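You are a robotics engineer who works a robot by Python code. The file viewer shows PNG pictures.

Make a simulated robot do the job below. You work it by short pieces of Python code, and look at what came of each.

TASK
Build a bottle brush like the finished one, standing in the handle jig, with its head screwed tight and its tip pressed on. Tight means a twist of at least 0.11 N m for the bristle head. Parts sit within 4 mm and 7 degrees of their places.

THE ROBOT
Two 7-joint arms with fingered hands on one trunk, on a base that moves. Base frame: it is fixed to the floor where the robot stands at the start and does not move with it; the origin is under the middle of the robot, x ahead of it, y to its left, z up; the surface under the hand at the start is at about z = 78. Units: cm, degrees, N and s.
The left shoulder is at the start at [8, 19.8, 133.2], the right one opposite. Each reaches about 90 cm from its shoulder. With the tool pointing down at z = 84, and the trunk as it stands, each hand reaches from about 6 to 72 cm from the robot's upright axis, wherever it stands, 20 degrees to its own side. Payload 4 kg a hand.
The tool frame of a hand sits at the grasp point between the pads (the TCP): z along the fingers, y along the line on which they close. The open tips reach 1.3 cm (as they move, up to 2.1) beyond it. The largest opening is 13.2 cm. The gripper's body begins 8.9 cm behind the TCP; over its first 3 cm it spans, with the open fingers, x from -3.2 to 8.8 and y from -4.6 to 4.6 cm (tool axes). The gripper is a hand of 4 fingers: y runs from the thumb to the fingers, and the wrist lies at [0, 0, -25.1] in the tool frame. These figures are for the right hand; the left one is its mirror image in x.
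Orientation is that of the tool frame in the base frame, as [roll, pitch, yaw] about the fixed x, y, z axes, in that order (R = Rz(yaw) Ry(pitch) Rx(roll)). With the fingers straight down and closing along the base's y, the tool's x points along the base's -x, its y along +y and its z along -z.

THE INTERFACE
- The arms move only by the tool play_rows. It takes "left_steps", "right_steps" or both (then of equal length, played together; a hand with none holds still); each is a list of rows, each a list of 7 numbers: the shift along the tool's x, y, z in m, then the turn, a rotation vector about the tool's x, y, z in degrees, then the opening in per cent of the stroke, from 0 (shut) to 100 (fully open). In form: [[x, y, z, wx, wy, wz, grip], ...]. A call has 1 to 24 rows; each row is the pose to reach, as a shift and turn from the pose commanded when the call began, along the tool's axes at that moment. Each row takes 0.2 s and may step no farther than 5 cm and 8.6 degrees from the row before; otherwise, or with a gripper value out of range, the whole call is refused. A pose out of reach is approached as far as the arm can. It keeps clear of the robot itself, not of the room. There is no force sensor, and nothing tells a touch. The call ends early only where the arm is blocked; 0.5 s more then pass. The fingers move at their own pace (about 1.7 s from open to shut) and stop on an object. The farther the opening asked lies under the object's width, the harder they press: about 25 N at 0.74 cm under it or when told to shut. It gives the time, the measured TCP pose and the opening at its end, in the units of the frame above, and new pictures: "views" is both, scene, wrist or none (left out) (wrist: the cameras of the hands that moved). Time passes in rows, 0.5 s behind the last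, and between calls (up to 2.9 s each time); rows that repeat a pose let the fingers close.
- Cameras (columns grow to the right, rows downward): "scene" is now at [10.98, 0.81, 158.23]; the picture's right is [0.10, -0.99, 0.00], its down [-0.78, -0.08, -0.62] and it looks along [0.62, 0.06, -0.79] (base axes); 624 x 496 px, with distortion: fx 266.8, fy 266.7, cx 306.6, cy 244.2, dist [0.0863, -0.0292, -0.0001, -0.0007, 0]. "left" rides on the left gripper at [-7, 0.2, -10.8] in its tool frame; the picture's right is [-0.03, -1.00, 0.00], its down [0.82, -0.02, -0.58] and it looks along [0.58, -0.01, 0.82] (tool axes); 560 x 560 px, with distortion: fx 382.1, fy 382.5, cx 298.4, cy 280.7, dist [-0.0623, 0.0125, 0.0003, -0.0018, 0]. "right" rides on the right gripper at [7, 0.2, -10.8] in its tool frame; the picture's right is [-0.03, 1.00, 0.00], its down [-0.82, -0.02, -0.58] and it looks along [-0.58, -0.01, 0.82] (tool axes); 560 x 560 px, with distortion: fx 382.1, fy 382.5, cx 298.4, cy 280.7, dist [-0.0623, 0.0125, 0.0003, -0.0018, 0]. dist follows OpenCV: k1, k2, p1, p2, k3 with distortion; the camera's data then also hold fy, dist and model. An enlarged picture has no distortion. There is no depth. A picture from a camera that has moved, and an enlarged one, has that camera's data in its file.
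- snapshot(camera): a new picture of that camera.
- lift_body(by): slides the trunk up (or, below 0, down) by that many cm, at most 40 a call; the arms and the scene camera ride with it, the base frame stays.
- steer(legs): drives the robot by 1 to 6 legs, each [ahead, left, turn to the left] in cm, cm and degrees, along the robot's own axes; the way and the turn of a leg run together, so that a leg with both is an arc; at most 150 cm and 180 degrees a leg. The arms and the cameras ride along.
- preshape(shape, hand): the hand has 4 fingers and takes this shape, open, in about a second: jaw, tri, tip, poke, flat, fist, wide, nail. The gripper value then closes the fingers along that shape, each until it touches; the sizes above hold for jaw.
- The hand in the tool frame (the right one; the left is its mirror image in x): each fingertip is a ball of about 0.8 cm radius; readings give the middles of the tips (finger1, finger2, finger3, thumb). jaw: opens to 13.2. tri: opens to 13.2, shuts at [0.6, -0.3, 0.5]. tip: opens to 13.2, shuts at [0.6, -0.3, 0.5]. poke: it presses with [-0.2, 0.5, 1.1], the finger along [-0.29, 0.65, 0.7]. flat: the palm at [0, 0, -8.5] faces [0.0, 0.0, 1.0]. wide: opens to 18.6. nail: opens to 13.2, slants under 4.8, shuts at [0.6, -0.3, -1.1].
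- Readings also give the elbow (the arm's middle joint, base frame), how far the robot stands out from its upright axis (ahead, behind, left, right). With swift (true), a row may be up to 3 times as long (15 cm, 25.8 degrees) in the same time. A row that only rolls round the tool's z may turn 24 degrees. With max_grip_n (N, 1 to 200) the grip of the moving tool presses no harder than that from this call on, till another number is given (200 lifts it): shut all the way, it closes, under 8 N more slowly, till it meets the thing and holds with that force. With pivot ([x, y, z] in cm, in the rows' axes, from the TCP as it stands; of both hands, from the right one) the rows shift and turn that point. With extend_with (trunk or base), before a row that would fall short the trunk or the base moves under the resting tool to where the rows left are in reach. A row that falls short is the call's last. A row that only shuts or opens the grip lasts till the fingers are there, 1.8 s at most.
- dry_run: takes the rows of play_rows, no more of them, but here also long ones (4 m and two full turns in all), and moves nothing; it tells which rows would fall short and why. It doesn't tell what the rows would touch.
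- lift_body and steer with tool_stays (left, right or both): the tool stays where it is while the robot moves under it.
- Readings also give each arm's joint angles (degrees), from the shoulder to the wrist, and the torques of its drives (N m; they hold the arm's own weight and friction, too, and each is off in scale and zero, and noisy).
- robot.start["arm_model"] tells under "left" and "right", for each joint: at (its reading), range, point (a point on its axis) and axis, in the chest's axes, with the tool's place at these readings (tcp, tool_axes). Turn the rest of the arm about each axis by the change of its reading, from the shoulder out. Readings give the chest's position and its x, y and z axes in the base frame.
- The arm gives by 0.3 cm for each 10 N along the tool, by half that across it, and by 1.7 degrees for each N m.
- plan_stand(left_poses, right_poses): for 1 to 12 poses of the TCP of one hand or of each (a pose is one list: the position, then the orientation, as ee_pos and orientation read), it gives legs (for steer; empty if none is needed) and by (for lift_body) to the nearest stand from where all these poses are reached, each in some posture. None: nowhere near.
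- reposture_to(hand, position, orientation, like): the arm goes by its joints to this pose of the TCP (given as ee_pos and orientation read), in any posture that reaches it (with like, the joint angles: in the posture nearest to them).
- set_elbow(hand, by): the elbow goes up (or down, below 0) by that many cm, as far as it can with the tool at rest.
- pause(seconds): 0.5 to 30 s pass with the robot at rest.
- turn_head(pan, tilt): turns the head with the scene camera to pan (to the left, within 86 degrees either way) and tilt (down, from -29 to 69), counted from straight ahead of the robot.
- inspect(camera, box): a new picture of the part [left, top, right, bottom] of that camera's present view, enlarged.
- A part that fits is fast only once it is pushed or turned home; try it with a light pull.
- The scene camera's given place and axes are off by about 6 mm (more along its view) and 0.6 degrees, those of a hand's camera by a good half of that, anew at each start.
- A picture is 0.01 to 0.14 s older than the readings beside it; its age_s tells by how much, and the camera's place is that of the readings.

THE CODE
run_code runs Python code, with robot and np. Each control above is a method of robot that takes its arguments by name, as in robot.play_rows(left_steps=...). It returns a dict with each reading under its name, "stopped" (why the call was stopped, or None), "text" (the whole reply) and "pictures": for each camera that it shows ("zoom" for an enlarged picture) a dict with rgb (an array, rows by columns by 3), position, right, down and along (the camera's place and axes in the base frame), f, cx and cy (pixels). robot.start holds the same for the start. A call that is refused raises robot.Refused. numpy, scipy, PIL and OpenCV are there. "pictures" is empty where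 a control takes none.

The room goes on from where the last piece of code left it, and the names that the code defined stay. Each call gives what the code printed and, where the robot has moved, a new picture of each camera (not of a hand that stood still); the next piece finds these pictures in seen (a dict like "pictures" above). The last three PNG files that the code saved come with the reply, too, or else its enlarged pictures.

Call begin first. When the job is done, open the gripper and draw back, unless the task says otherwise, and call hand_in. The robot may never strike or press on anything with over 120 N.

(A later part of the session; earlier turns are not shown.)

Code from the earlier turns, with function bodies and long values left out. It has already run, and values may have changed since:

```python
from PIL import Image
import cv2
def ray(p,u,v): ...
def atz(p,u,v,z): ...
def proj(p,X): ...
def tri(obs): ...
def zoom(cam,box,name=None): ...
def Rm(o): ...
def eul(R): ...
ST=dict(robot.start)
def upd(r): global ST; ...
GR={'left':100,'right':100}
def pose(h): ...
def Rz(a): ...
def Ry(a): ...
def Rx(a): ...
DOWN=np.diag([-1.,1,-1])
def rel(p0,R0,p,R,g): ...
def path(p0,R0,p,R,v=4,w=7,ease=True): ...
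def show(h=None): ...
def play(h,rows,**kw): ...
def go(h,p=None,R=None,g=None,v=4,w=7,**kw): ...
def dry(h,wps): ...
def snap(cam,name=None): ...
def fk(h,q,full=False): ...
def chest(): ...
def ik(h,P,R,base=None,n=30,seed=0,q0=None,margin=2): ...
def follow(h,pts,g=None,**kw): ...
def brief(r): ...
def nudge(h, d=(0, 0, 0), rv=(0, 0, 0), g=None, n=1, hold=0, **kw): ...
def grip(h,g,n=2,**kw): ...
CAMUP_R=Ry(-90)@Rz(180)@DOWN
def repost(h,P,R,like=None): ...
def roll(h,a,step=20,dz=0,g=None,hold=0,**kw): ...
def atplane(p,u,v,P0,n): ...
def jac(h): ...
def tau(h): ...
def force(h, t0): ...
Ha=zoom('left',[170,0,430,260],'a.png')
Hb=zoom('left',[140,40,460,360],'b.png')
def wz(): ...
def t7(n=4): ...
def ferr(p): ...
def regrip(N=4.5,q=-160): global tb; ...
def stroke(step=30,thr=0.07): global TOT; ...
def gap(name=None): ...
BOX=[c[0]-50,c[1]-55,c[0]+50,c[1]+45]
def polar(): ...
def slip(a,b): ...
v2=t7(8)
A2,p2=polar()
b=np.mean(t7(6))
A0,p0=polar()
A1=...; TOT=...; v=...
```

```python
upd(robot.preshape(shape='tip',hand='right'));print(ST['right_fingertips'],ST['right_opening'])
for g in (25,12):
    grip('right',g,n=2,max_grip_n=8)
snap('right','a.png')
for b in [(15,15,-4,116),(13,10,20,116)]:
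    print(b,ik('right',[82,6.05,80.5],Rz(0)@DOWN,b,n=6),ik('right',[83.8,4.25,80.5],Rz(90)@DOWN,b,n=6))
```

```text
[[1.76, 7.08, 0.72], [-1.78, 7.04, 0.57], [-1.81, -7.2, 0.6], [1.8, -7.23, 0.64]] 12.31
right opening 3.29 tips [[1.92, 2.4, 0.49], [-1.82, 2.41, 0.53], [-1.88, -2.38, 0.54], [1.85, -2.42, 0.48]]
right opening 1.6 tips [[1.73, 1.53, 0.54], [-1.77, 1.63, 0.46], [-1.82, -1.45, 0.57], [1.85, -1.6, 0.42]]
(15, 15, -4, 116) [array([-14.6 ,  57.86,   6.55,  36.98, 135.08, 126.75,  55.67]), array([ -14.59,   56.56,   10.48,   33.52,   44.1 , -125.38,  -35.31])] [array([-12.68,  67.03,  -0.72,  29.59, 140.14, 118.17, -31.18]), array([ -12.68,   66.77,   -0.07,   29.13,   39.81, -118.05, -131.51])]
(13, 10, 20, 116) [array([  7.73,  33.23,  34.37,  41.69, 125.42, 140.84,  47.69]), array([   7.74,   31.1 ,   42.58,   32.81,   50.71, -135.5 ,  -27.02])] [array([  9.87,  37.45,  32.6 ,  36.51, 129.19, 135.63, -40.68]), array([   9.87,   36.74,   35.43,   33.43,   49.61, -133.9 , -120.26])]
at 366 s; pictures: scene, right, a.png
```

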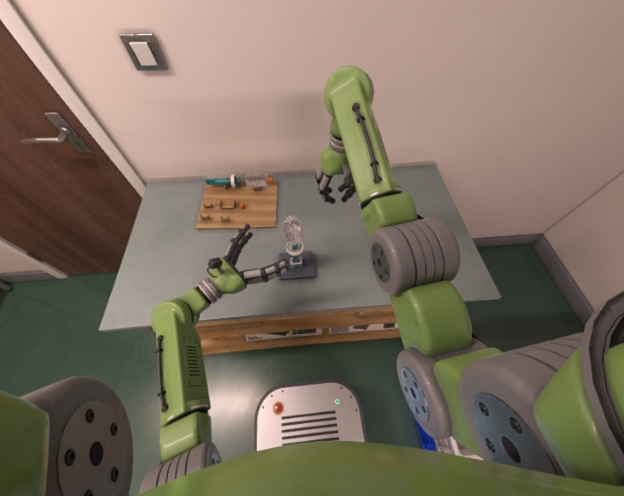

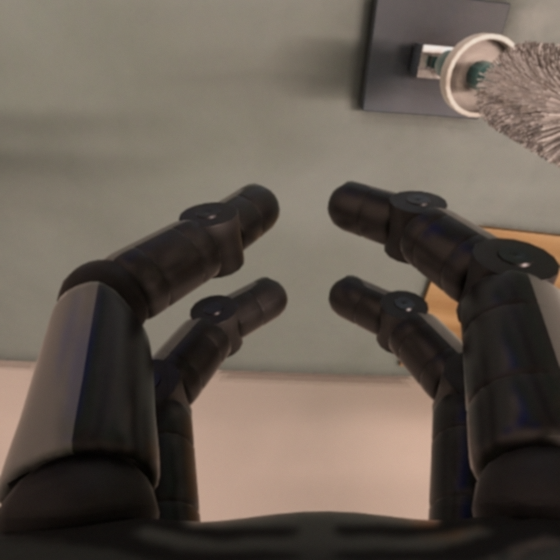

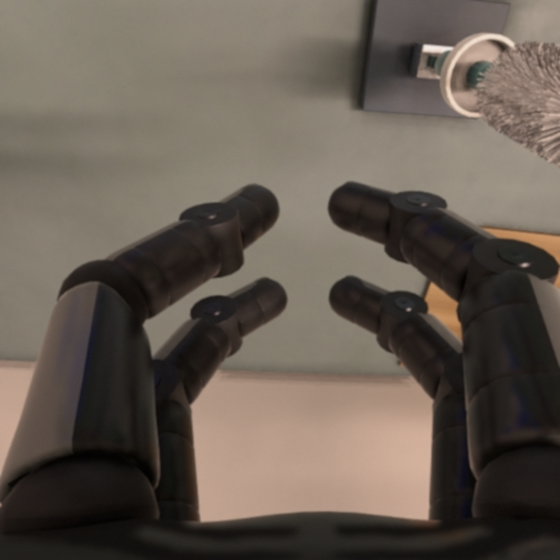

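```python
upd(robot.preshape(shape='jaw',hand='right'));GR['right']=100
go('right',[60,-28,109],Rz(-130)@DOWN,v=3)
go('right',[58,-34,114],Rz(50)@Ry(55)@CAMUP_R,v=3)
go('right',[55,-36,117],Rz(55)@Ry(15)@CAMUP_R,v=3)
go('left',[52,3,103],Rz(-55)@Ry(-90)@DOWN,v=2.5)
go('left',[60,10,110],Rz(-60)@Ry(-45)@DOWN,v=3)
go('left',[64,8,111],Rz(-80)@Ry(-10)@DOWN,g=30,v=3)
show()
```

```text
right at [ 60.14 -27.82 108.8 ] err [ 0.14  0.18 -0.2 ] rot err [-0.14 -0.01 -0.2 ] q [-4.2, 23.4, 80.9, 1.3, 49.2, -133.6, 89.7]
right at [ 57.95 -34.21 114.25] err [-0.05 -0.21  0.25] rot err [-0.1   0.19  0.26] q [18.6, -3.9, 96.2, 23.8, 79.6, -127.9, 74.3]
right at [ 54.99 -35.79 116.97] err [-0.01  0.21 -0.03] rot err [ 0.09  0.13 -0.12] q [35.6, -15.3, 91.0, 26.9, 117.4, -120.4, 52.4]
left at [ 52.15   2.97 103.05] err [ 0.15 -0.03  0.05] rot err [ 0.25  0.16 -0.2 ] q [28.1, -31.3, 48.3, 71.2, 118.7, -95.0, 26.7]
left at [ 60.07  10.22 110.01] err [0.07 0.22 0.01] rot err [-0.05 -0.11  0.07] q [23.2, -7.3, 70.8, 55.4, 91.9, -129.0, 74.3]
left at [ 63.87   7.81 111.19] err [-0.13 -0.19  0.19] rot err [-0.   0.  -0.2] q [4.8, 23.7, 65.6, 27.4, 74.7, -152.3, 77.4]
left pos [63.87, 7.81, 111.19] ori [-180.0, 10.0, 99.8] open 4.45 q [4.8, 23.7, 65.6, 27.4, 74.7, -152.3, 77.4] elb [34.15, 11.49, 125.58]
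right pos [55.01, -35.8, 116.88] ori [-179.7, -75.0, 54.5] open 13.17 q [35.7, -15.7, 90.0, 28.5, 117.5, -120.5, 52.4] elb [17.42, -36.18, 120.52]
at 381 s; pictures: scene, right, left
```

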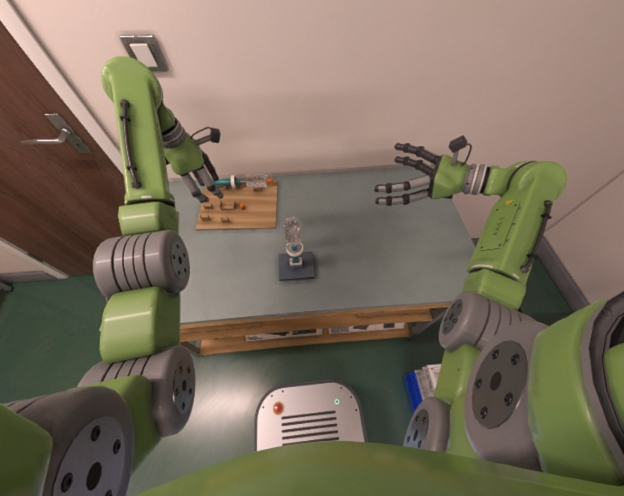

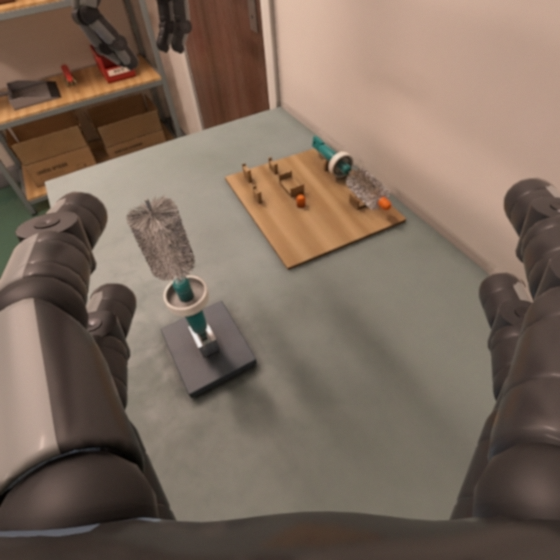

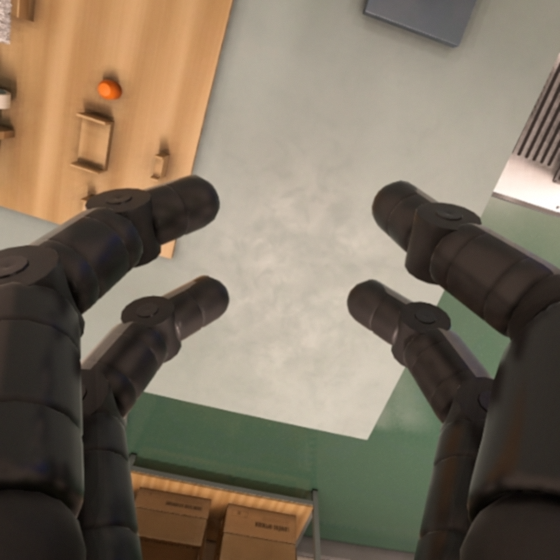

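```python
print(ST['chest position'])
r=upd(robot.steer(legs=[[13.7,1,0]]));brief(r)
r=upd(robot.lift_body(by=-19));brief(r);show()
Rtp=Rz(-90)@DOWN
go('left',[83.8,4.25,87],Rtp,g=28,v=2.5)
Ta=zoom('left',[210,140,370,300],'a.png')
go('left',[83.8,4.25,84],Rtp,v=1.5)
Tb=zoom('left',[210,160,370,320],'b.png')
```

```text
[1.23, -7.86, 137.5]
trunk travel left (down, up): [-78.5, 5.5] | robot x, y, heading: [15.03, -7.85, -4.0] | chest position: [15.46, -7.83, 137.51]
trunk travel left (down, up): [-59.5, 24.5] | robot x, y, heading: [15.02, -7.84, -4.0] | chest position: [15.32, -7.81, 118.72]
left pos [77.91, 7.94, 92.18] ori [179.8, 10.2, 100.0] open 3.88 q [4.9, 23.5, 65.1, 28.1, 74.6, -152.1, 77.4] elb [48.01, 11.94, 106.36]
right pos [69.16, -35.67, 97.91] ori [180.0, -75.1, 54.9] open 13.17 q [35.6, -15.5, 88.9, 29.3, 117.5, -120.3, 52.3] elb [31.15, -35.88, 101.42]
left at [83.85  4.42 86.91] err [ 0.05  0.17 -0.09] rot err [0.2 0.2 0. ] q [-2.9, 46.5, 31.6, 27.9, 50.2, -134.8, 57.0]
left at [83.82  4.14 83.87] err [ 0.02 -0.11 -0.13] rot err [ 0.1 -0.  -0. ] q [-3.1, 45.6, 28.1, 29.7, 46.6, -129.6, 53.7]
at 388 s; pictures: scene, right, left, a.png, b.png
```

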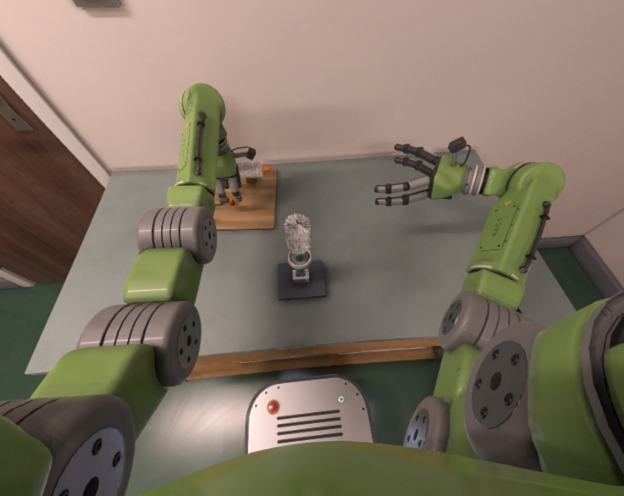

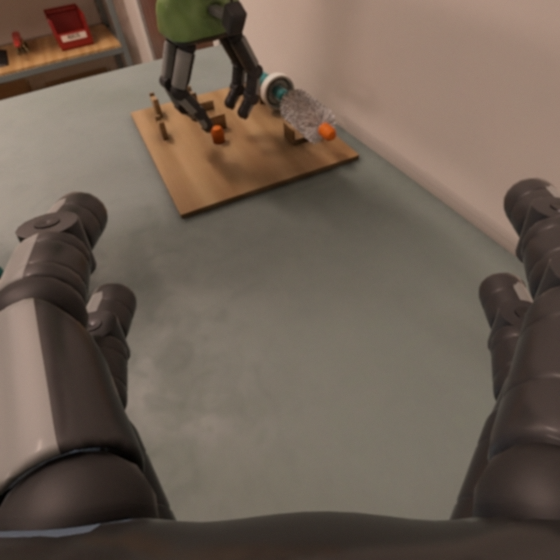

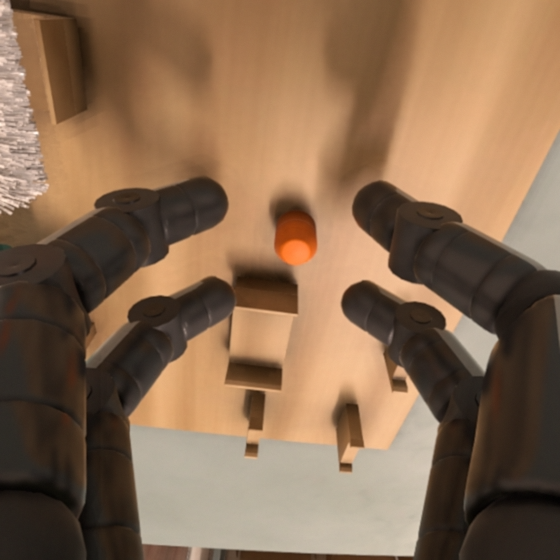

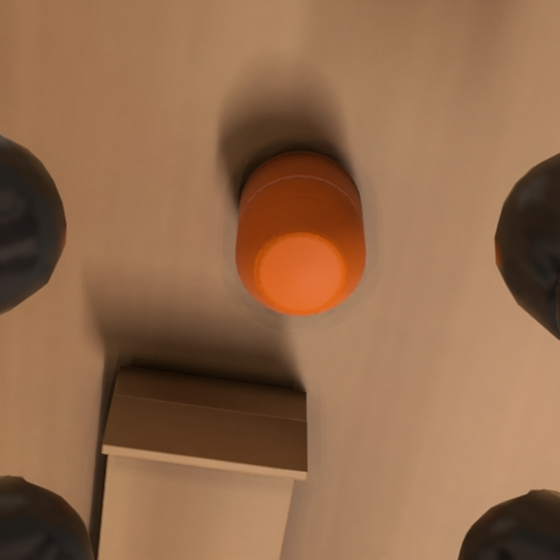

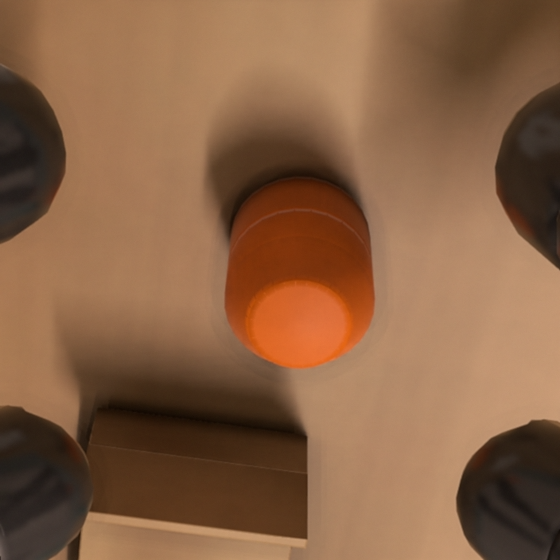

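```python
P,R=pose('left')
ball=(atz(Tb,93,497,P[2]-0.5)+atz(Tb,457,500,P[2]-0.5))/2
print('ball mid',ball,R.T@(ball-P),ST['left_fingertips'])
print('cap',atz(Tb,299,322,81.0),atz(Ta,301,272,81.0),tri([(Tb,299,322),(Ta,301,272),(Ha,470,370),(Hb,469,293)]))
print('cap base front',atz(Tb,302,177,78.8), 'width',atz(Tb,225,290,80.2),atz(Tb,375,290,80.2))
d=atz(Tb,299,322,81.0)-ball;print(d)
nudge('left',(d[0],d[1],-2),n=3)
t0=tau('left')
nudge('left',(0,0,80.4-pose('left')[0][2]),n=3);print(force('left',t0));show('left')
Tc=zoom('left',[210,210,370,370],'a.png')
Rg=zoom('right',[170,85,270,165],'b.png')
```

```text
ball mid [84.21  6.23 83.37] [2.09 0.39 0.5 ] [[-1.84, 2.57, 0.47], [1.84, 2.61, 0.52], [1.84, -2.71, 0.56], [-1.84, -2.73, 0.42]]
cap [83.98  5.41 81.  ] [83.89  5.35 81.  ] (array([83.84,  5.76, 80.46]), [0.139271531824499, 0.1425219143417691, 0.06297588416231482, 0.2667868337183587])
cap base front [83.97  4.54 78.8 ] width [84.91  5.45 80.2 ] [83.03  5.4  80.2 ]
[-0.23 -0.82 -2.37]
[ 0.12 -0.11  0.67]
left pos [83.44, 3.18, 80.45] ori [-179.9, -0.1, 90.0] open 3.68 q [-4.0, 44.7, 24.2, 30.6, 42.9, -123.6, 50.9] elb [52.92, 7.52, 104.11]
at 390 s; pictures: scene, left, a.png, b.png
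```

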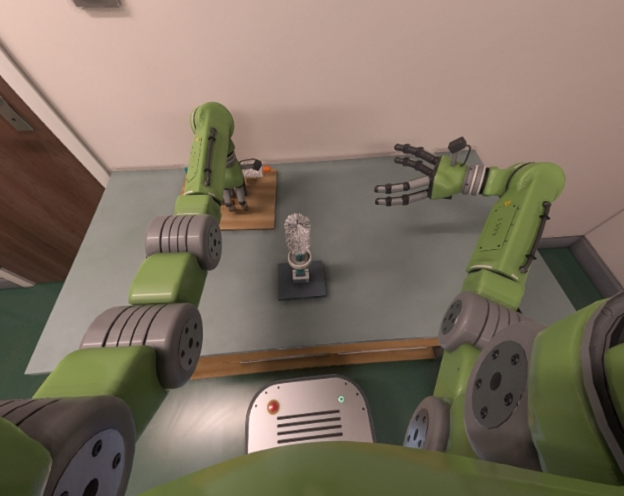

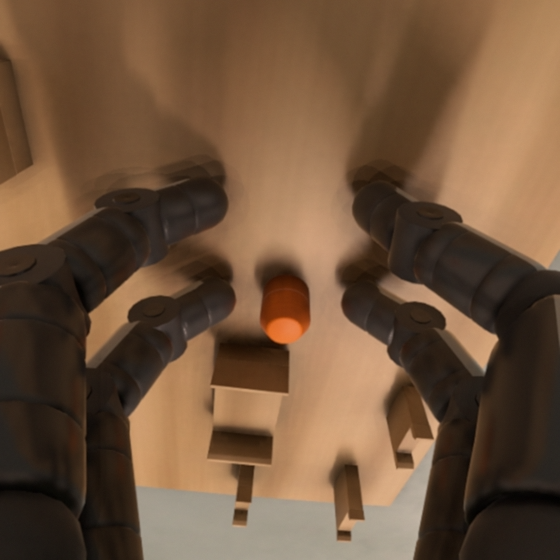

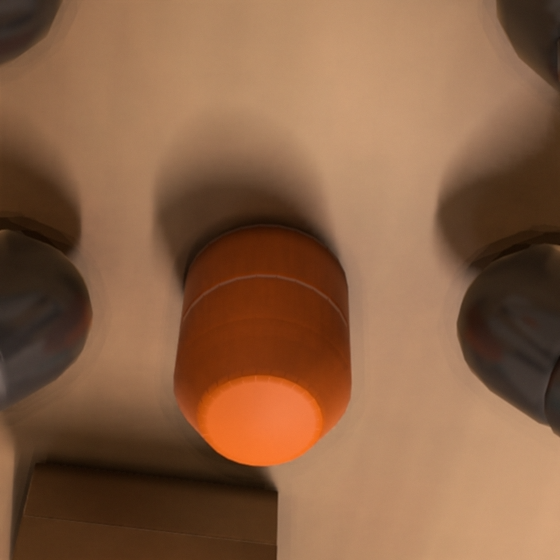

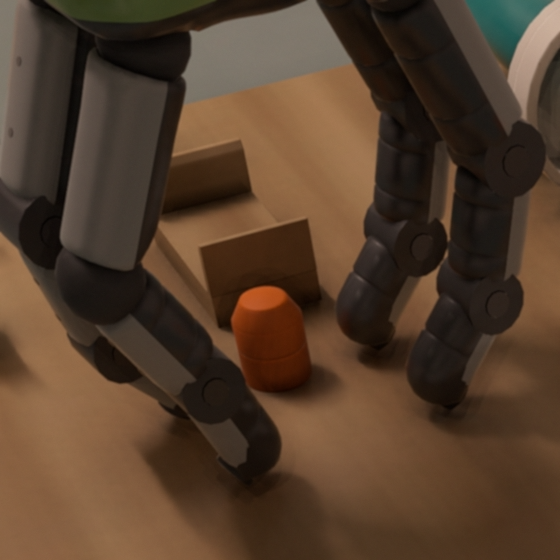

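```python
nudge('left',(0.1,0.48,0),n=2);show('left')
grip('left',19,n=2)
Tc=zoom('left',[210,210,370,370],'a.png')
Rg=zoom('right',[170,85,270,165],'b.png')
```

```text
left pos [83.51, 3.83, 80.5] ori [180.0, -0.1, 90.0] open 3.68 q [-3.5, 44.7, 24.3, 30.7, 42.9, -123.6, 50.3] elb [52.98, 7.56, 104.3]
left opening 2.57 tips [[-1.78, 1.96, 0.55], [1.72, 1.96, 0.5], [1.84, -1.92, 0.44], [-1.78, -1.99, 0.52]]
at 392 s; pictures: scene, left, a.png, b.png
```

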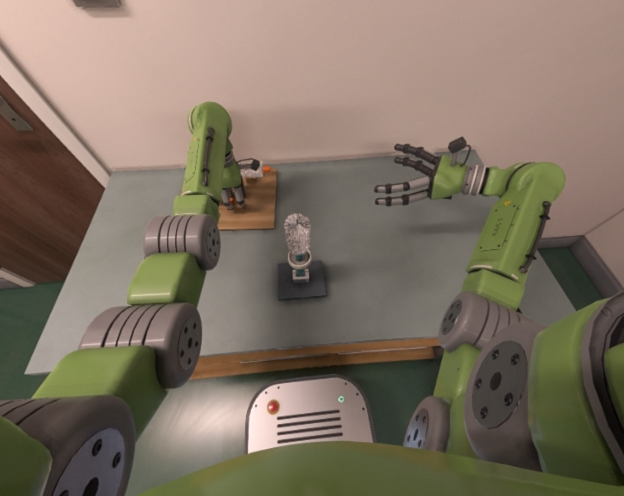

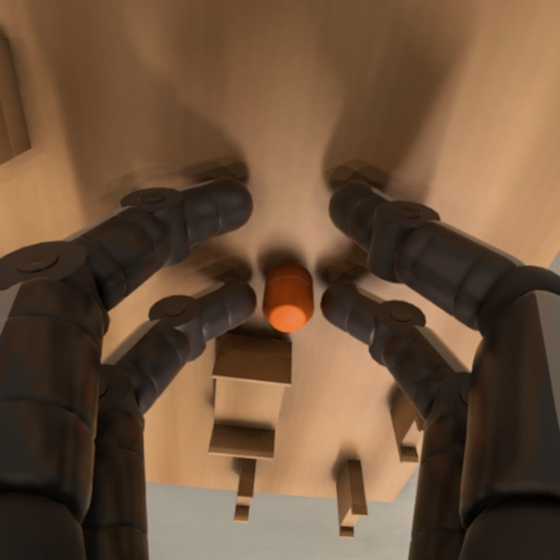

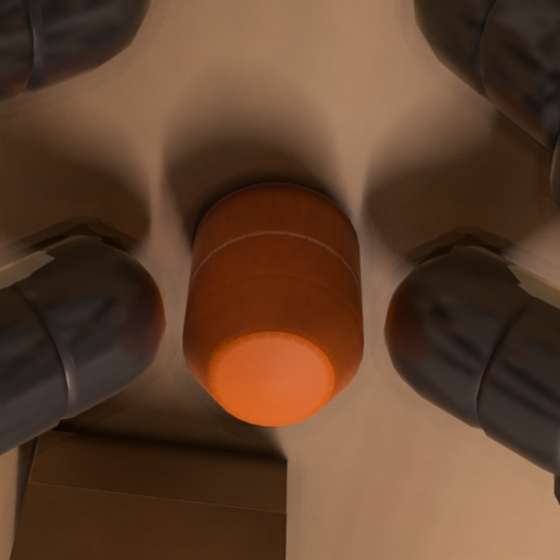

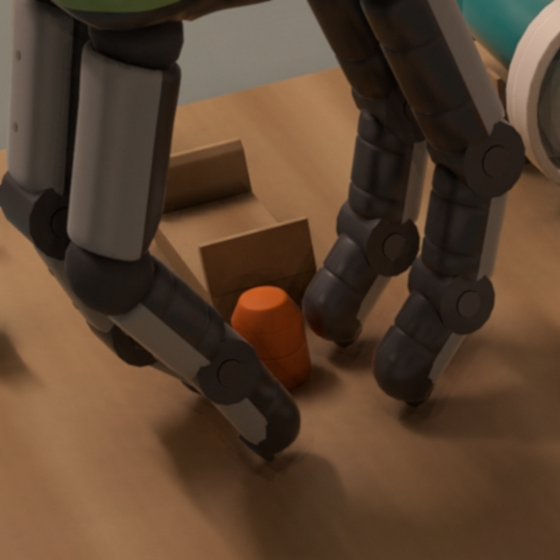

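```python
grip('left',0,n=3,max_grip_n=7)
Tc=zoom('left',[210,210,370,370],'a.png')
nudge('left',(0,0,4),n=5);print(ST['left_fingertips'],ST['left_opening'])
Td=zoom('left',[210,210,370,370],'b.png')
Rg=zoom('right',[170,55,270,145],'c.png')
```

```text
left opening 0.55 tips [[-1.82, 0.47, 0.41], [1.79, 1.46, 0.57], [1.78, -1.49, 0.5], [-1.75, -0.63, 0.49]]
[[-1.82, 0.47, 0.41], [1.79, 1.46, 0.57], [1.78, -1.49, 0.5], [-1.75, -0.63, 0.49]] 0.54
at 395 s; pictures: scene, left, a.png, b.png, c.png
```

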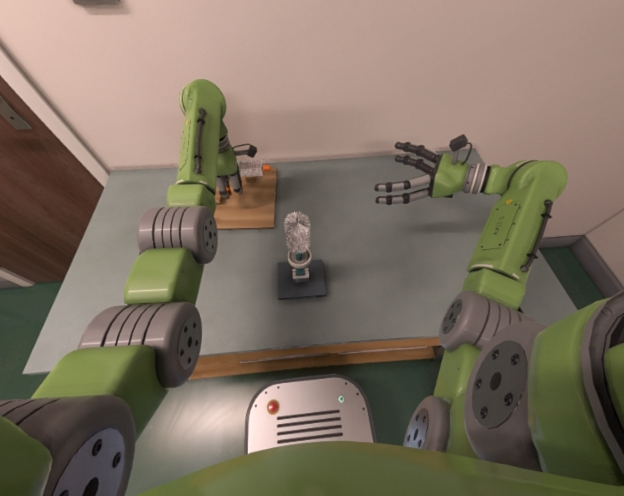

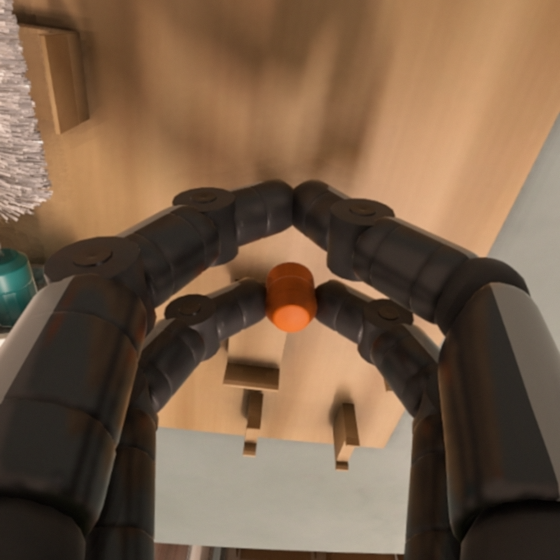

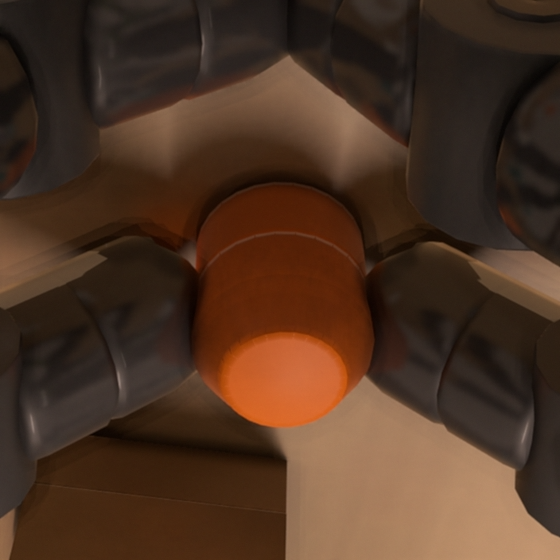

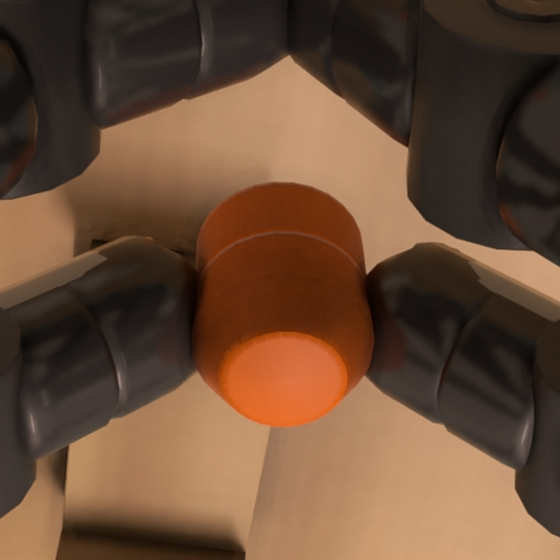

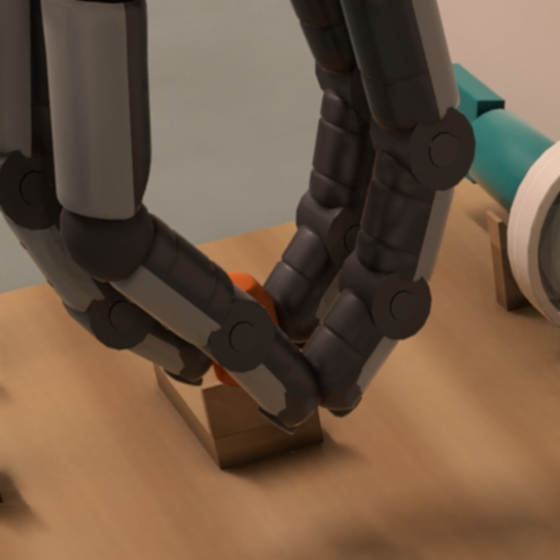

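```python
nudge('left',(-2,0,3),n=3)
r=upd(robot.lift_body(by=22));brief(r)
r=upd(robot.steer(legs=[[-12.5,-1,0]]));brief(r);show()
Rpl=Rz(-45)@DOWN
WT=np.array([54.55,-11.7,105.3])
Ppl=WT-Rpl@[1.85,0,0]
print(Ppl)
dry('left',[([62,0,111],Rpl),(Ppl+[0,0,5],Rpl),(Ppl+[0,0,0.6],Rpl)])
RO3=Rz(80)@CAMUP_R@Rz(-90)
PO3=np.array([54.55,-11.7,100])-14*(Rz(44)@[1,0,0])
dry('right',[([50,-32,104],Rz(70)@CAMUP_R@Rz(-90)),(PO3,RO3)]);print(PO3,ik('right',PO3,RO3,n=6))
```

```text
trunk travel left (down, up): [-81.5, 2.5] | robot x, y, heading: [15.02, -7.84, -4.0] | chest position: [15.26, -7.84, 140.3]
trunk travel left (down, up): [-81.3, 2.7] | robot x, y, heading: [2.23, -7.87, -3.6] | chest position: [2.38, -8.11, 140.41]
left pos [68.62, 3.65, 109.53] ori [179.9, -0.2, 90.1] open 0.54 q [-3.7, 37.7, 42.5, 29.7, 54.9, -141.4, 62.6] elb [38.59, 7.55, 127.6]
right pos [56.3, -35.83, 119.84] ori [179.9, -75.2, 55.1] open 13.17 q [35.7, -15.8, 90.9, 27.4, 117.5, -120.4, 52.1] elb [18.41, -36.3, 123.5]
[ 55.86 -13.01 105.3 ]
every row is in reach
left fingertips at the last pose, as now bent (base frame): [[57.5, -13.8, 105.4], [55.6, -10.7, 105.3], [53.5, -12.7, 105.3], [56.6, -14.7, 105.4]]
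every row is in reach
right fingertips at the last pose, as now bent (base frame): [[42.9, -20.6, 107.4], [46.4, -21.2, 107.4], [46.4, -21.2, 92.6], [42.9, -20.6, 92.6]]
[ 44.48 -21.43 100.  ] [array([  25.92,   -1.73,   12.75,   71.08, -147.76,  141.27,   26.62]), array([  25.93,   -8.06,   27.39,   60.25,  140.93, -140.98,  -46.46])]
at 405 s; pictures: scene, right, left
```

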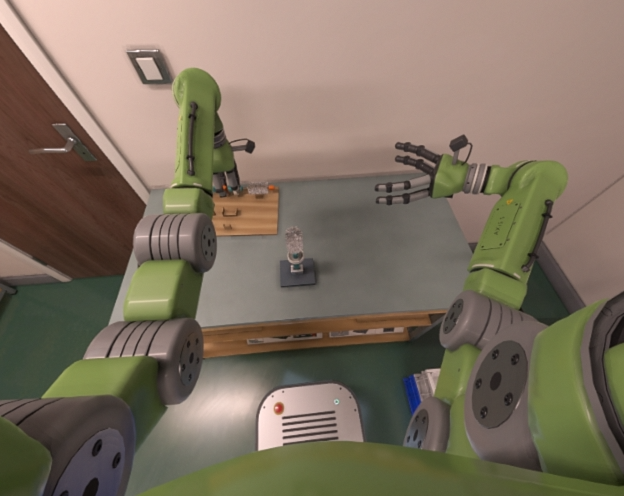

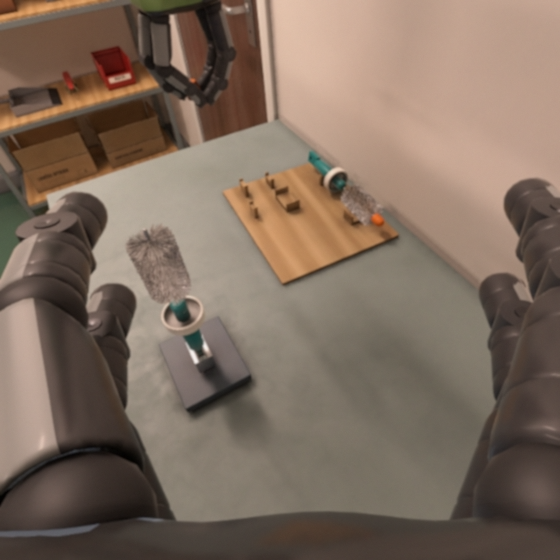

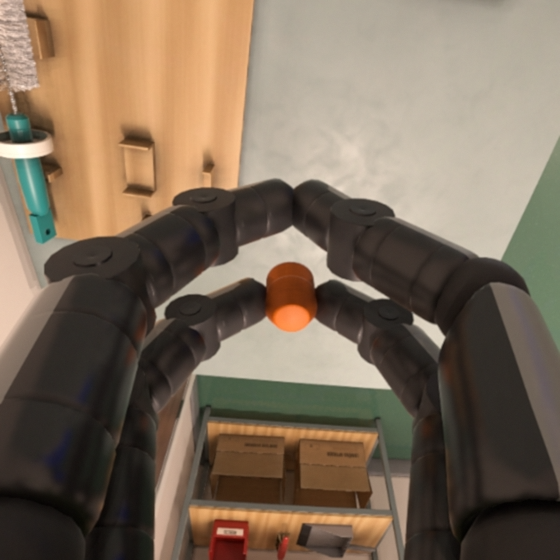

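```python
go('right',[52,-33,105],Rz(70)@CAMUP_R@Rz(-90),v=3)
go('right',PO3,RO3,v=2.5)
go('left',[62,0,111],Rpl,v=3)
go('left',Ppl+[0,0,4.7],Rpl,v=2)
p=snap('right');c=proj(p,WT+[0,0,1.2])[0];print(c)
BR=[c[0]-55,c[1]-55,c[0]+55,c[1]+55]
Ra=zoom('right',BR,'a.png')
La=zoom('left',[210,180,370,340],'b.png')
```

```text
right at [ 52.13 -32.85 104.96] err [ 0.13  0.15 -0.04] rot err [ 0.07  0.19 -0.  ] q [35.7, 1.1, 48.5, 28.8, 140.2, -140.5, -48.1]
right at [ 44.34 -21.44 100.26] err [-0.14 -0.01  0.26] rot err [-0.28  0.15  0.2 ] q [26.3, -17.8, 53.0, 38.9, 138.7, -140.9, -52.4]
left at [ 62.12  -0.08 110.98] err [ 0.12 -0.08 -0.02] rot err [-0.07 -0.07  0.2 ] q [-8.8, 18.3, 75.1, 18.3, 58.0, -145.2, 115.7]
left at [ 55.63 -13.14 110.02] err [-0.23 -0.13  0.02] rot err [-0.  0. -0.] q [-25.2, 13.2, 81.0, 15.7, 55.1, -141.6, 129.2]
[392.22 274.33]
at 415 s; pictures: scene, right, left, a.png, b.png
```

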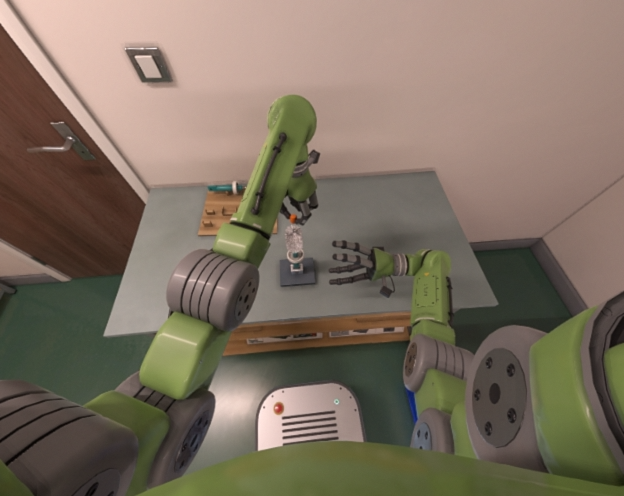

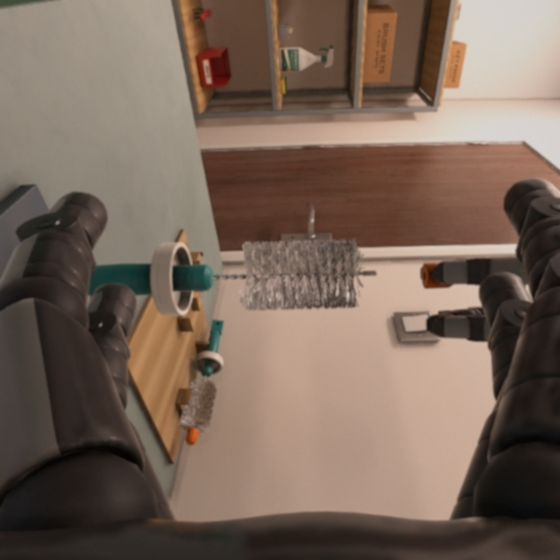

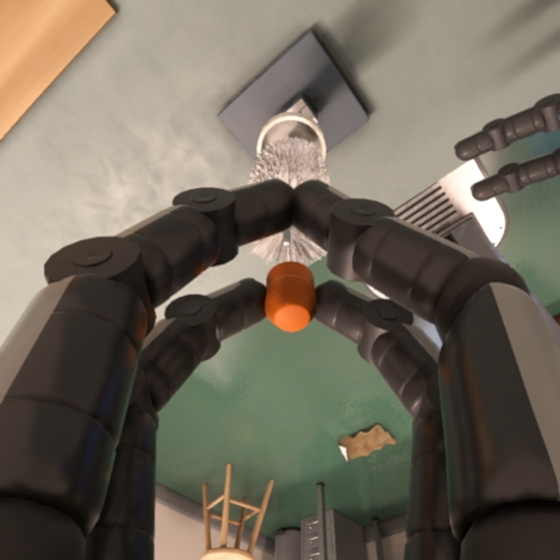

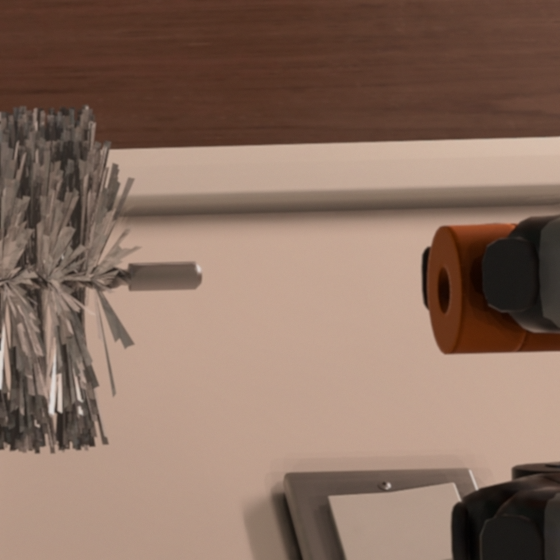

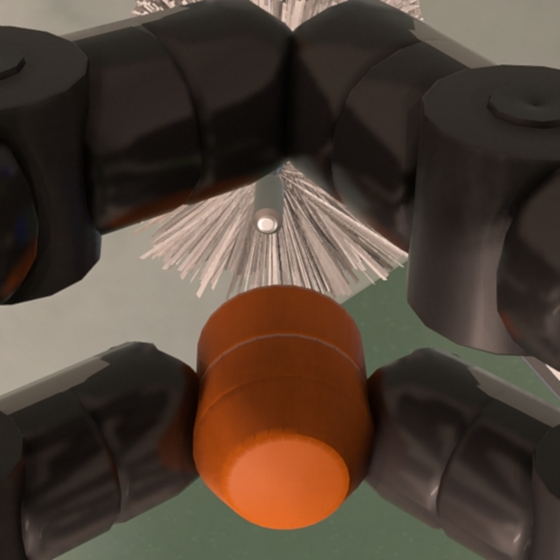

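```python
Wt=tri([(Ra,200,276),(La,266,223)]);Hc=tri([(Ra,444,289),(La,281,352)]);print('wire',Wt,'hole',Hc)
def off(Ra,wr,hr,La,wl,hl):
    Wt=tri([(Ra,*wr),(La,*wl)])[0];Hc=tri([(Ra,*hr),(La,*hl)])[0]
    a=Rz(44)@[1,0,0];s=Rz(44)@[0,1,0]
    zw=atplane(Ra,*wr,Wt,a);zh=atplane(Ra,*hr,Wt,a)
    dR=(zw-zh)@s
    lw=atz(La,*wl,zw[2]);lh=atz(La,*hl,zh[2]);dL=(lw-lh)@a
    print('gap',zh[2]-zw[2],'dR',dR,'dL',dL,'left-cam s',(lw-lh)@s)
    return dR*s+dL*a,zh[2]-zw[2]
d,gp=off(Ra,(200,276),(444,289),La,(266,223),(281,352));print(d)
print('cap top',atz(La,289,476,Hc[0][2]+2.15))
nudge('left',(d[0],d[1],-(gp-1.5)),n=3)
Ra=zoom('right',BR,'a.png')
La=zoom('left',[210,180,370,340],'b.png')
```

```text
wire (array([ 54.86, -11.39, 105.42]), [0.12401827934818006, 0.12401827934817619]) hole (array([ 54.85, -11.76, 108.77]), [0.13235550050855258, 0.13235550050856332])
gap 3.4468147901598343 dR 0.257270785623109 dL 0.2512410510724614 left-cam s 0.35973329590089
[0.   0.36 0.  ]
cap top [ 54.93 -11.97 110.92]
at 416 s; pictures: scene, left, a.png, b.png
```

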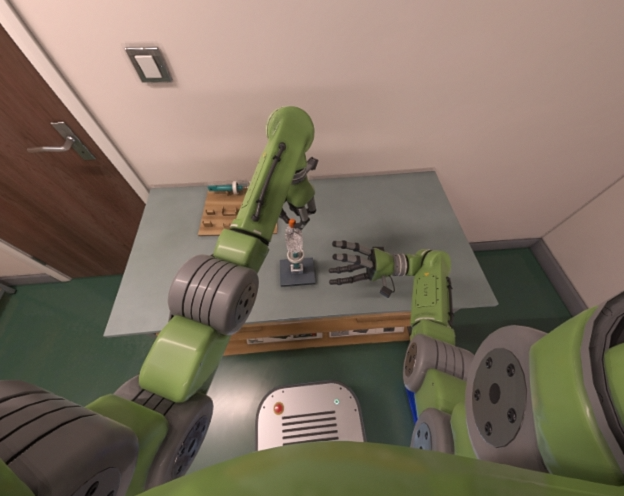

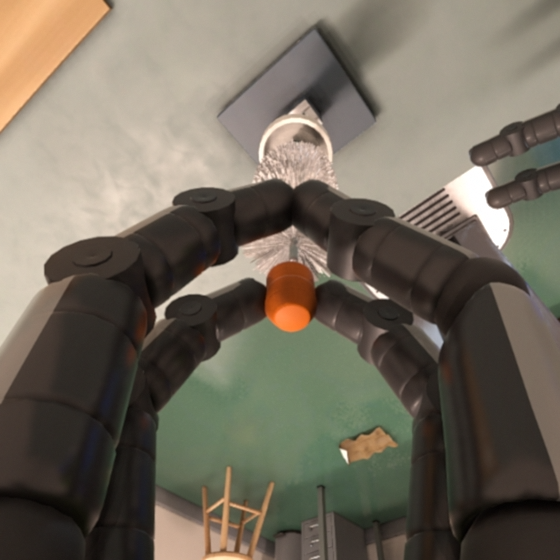

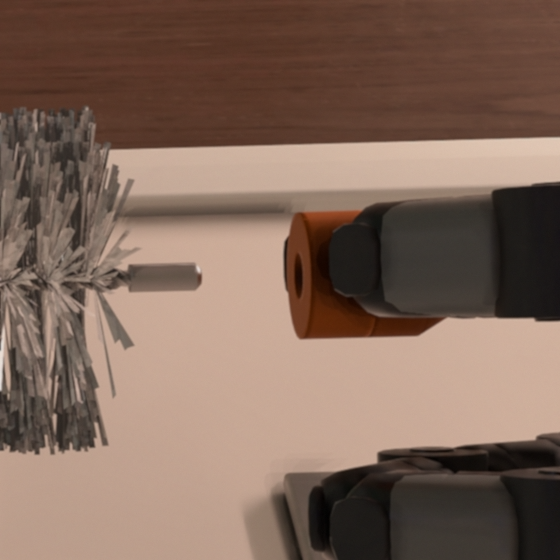

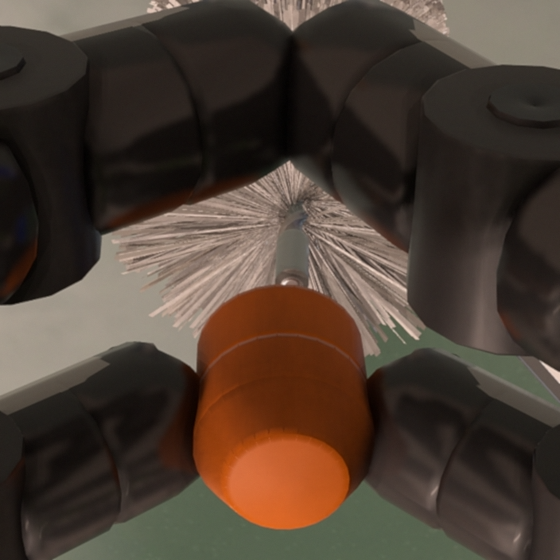

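```python
d,gp=off(Ra,(200,277),(298,275),La,(290,283),(281,352));print(d)
a=Rz(44)@[1,0,0]
tv=atz(La,289,476,108.9+0.15)-atz(La,281,352,106.9);print('cap lean',tv,tv@a)
wv=atz(La,290,283,105.42)-atz(La,293,228,104.42);print('wire lean',wv,wv@a)
P,R=pose('left')
# turn 2 deg about the hole so that the cap's top moves along +a
rv=2.0*np.cross([0,0,1],a)
piv=[1.85,0,1.65]
rows=[[*(R.T@np.array([d[0],d[1],-(gp-0.5)])/100*s),*(R.T@rv*s),0] for s in (1/3,2/3,1)]
play('left',rows,pivot=piv)
Ra=zoom('right',BR,'a.png')
La=zoom('left',[210,180,370,340],'b.png')
```

```text
gap 1.3759843772408118 dR 0.0004980573660819077 dL -0.08005791267420309 left-cam s -0.04087433257737366
[-0.06 -0.06  0.  ]
cap lean [-0.05 -0.12  2.15] -0.11760495850042385
wire lean [-0.11  0.14  1.  ] 0.01780269627540912
at 417 s; pictures: scene, left, a.png, b.png
```

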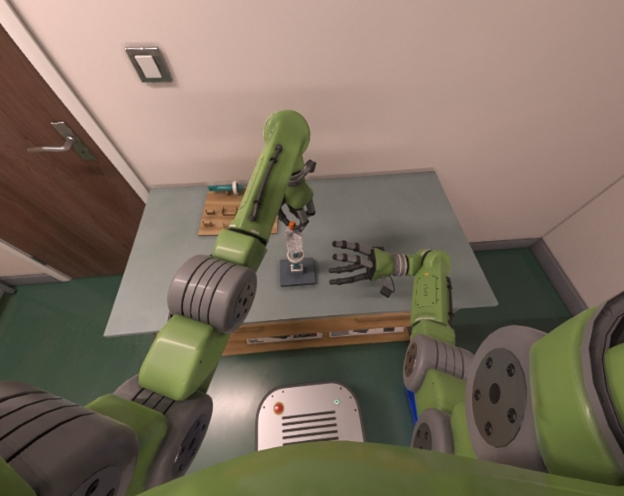

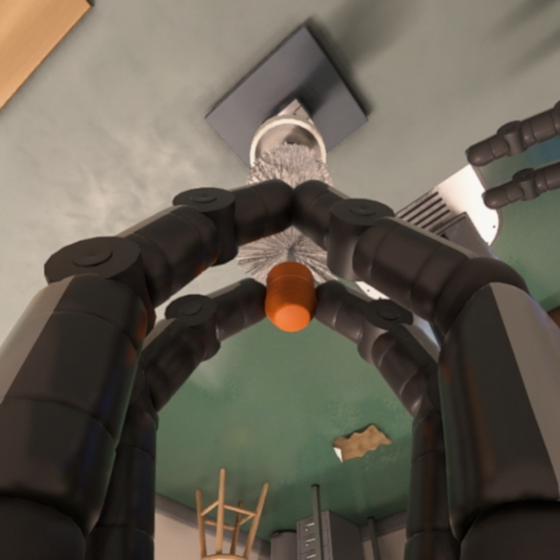

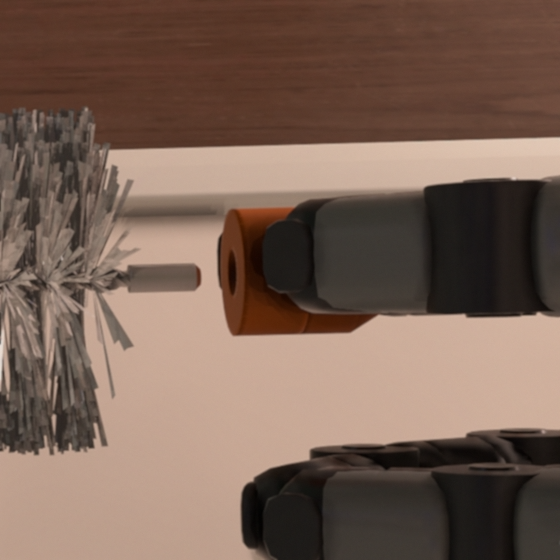

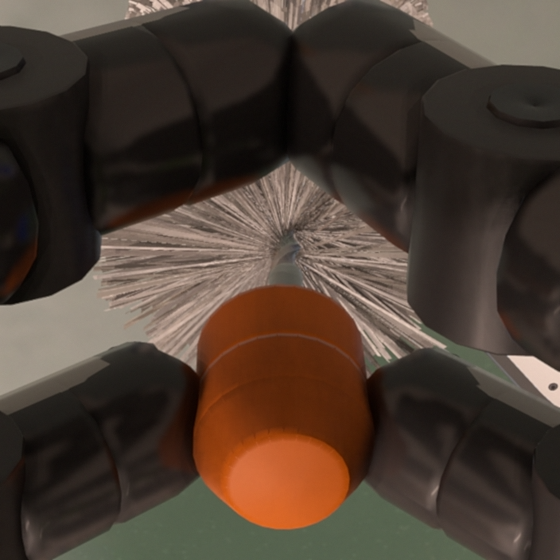

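```python
nudge('left',(0.01,-0.07,-0.2),n=1)
t0=tau('left');ims=[]
for i in range(6):
    nudge('left',(0,0,-0.2),n=1);F=force('left',t0);print(ST['left_ee_pos'],F,ST['left_fingertips'][1:3])
    ims.append(cv2.resize(zoom('right',[BR[0],BR[1]+20,BR[0]+70,BR[1]+90])['rgb'],(373,373)))
    if F[2]<-3:break
while len(ims)<6: ims.append(ims[0]*0)
Image.fromarray(np.vstack([np.hstack(ims[:3]),np.hstack(ims[3:])])).save('a.png')
La=zoom('left',[210,180,370,340],'b.png')
```

```text
[55.64, -12.72, 106.81] [0.16 0.27 0.  ] [[1.79, 1.46, 0.57], [1.78, -1.49, 0.5]]
[55.75, -12.8, 106.56] [ 0.74  0.19 -1.75] [[1.79, 1.46, 0.57], [1.78, -1.49, 0.5]]
[55.79, -12.78, 106.54] [ 0.39  0.16 -3.09] [[1.79, 1.46, 0.57], [1.78, -1.49, 0.5]]
at 420 s; pictures: scene, left, a.png, b.png
```

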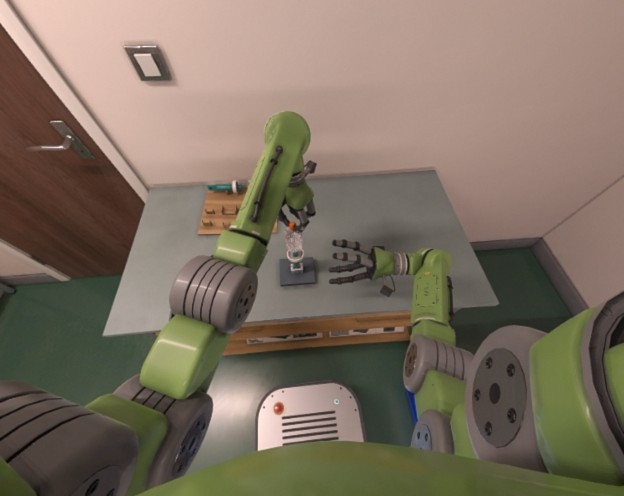

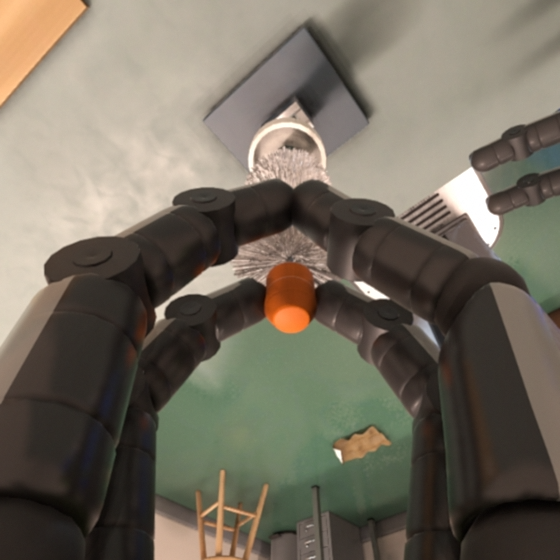

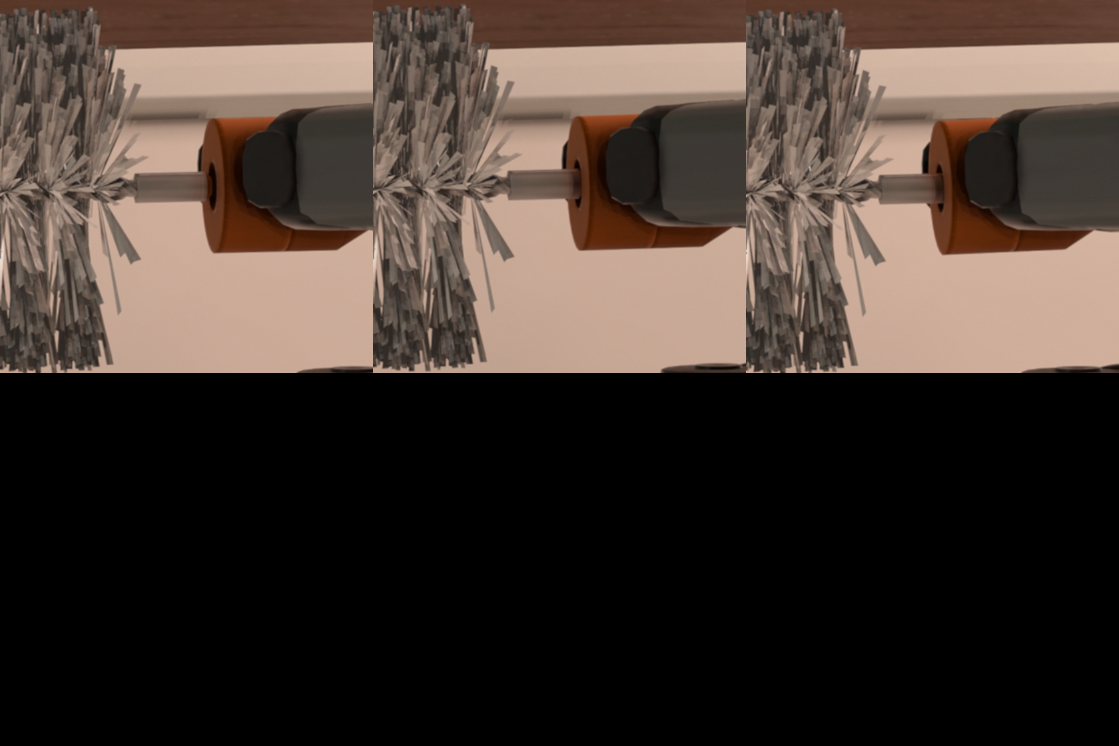

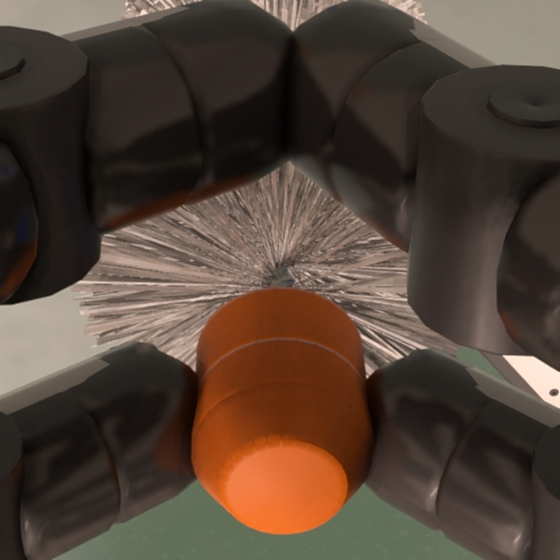

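```python
grip('left',0,n=2,max_grip_n=22)
ims=[]
def capx(p):
    a=p['rgb'].astype(int);m=(a[...,0]>70)&(a[...,0]>2.0*a[...,1])&(a[...,0]>3*a[...,2])
    xs=np.where(m.sum(0)>20)[0];return int(xs[0]),int(xs[-1])
BR2=[BR[0],BR[1]+20,BR[0]+70,BR[1]+90]
for i in range(6):
    nudge('left',(0,0,-0.17),n=1);F=force('left',t0);p=zoom('right',BR2);print(ST['left_ee_pos'],F,capx(p),ST['left_fingertips'][1:3])
    ims.append(cv2.resize(p['rgb'],(373,373)))
    if F[2]<-13:break
while len(ims)<6: ims.append(ims[0]*0)
Image.fromarray(np.vstack([np.hstack(ims[:3]),np.hstack(ims[3:])])).save('a.png')
La=zoom('left',[210,180,370,340],'b.png')
```

```text
left opening 0.54 tips [[-1.8, 0.36, 0.41], [1.81, 1.22, 0.41], [1.85, -1.29, 0.31], [-1.79, -0.54, 0.4]]
[55.7, -12.72, 106.3] [ 0.27  0.05 -4.5 ] (288, 458) [[1.81, 1.22, 0.41], [1.85, -1.29, 0.31]]
[55.74, -12.78, 106.11] [-0.34  0.13 -5.31] (277, 454) [[1.81, 1.22, 0.41], [1.85, -1.29, 0.31]]
[55.82, -12.83, 106.11] [-0.27  0.14 -5.99] (271, 453) [[1.81, 1.22, 0.41], [1.85, -1.29, 0.31]]
[55.81, -12.75, 105.99] [ 0.45 -0.09 -7.59] (264, 449) [[1.81, 1.22, 0.41], [1.85, -1.29, 0.31]]
[55.71, -12.72, 105.82] [ 0.25 -0.06 -5.96] (235, 429) [[1.81, 1.22, 0.41], [1.85, -1.29, 0.31]]
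[55.7, -12.71, 105.65] [-0.73  0.19 -6.  ] (211, 397) [[1.81, 1.22, 0.41], [1.85, -1.29, 0.31]]
at 423 s; pictures: scene, left, a.png, b.png
```

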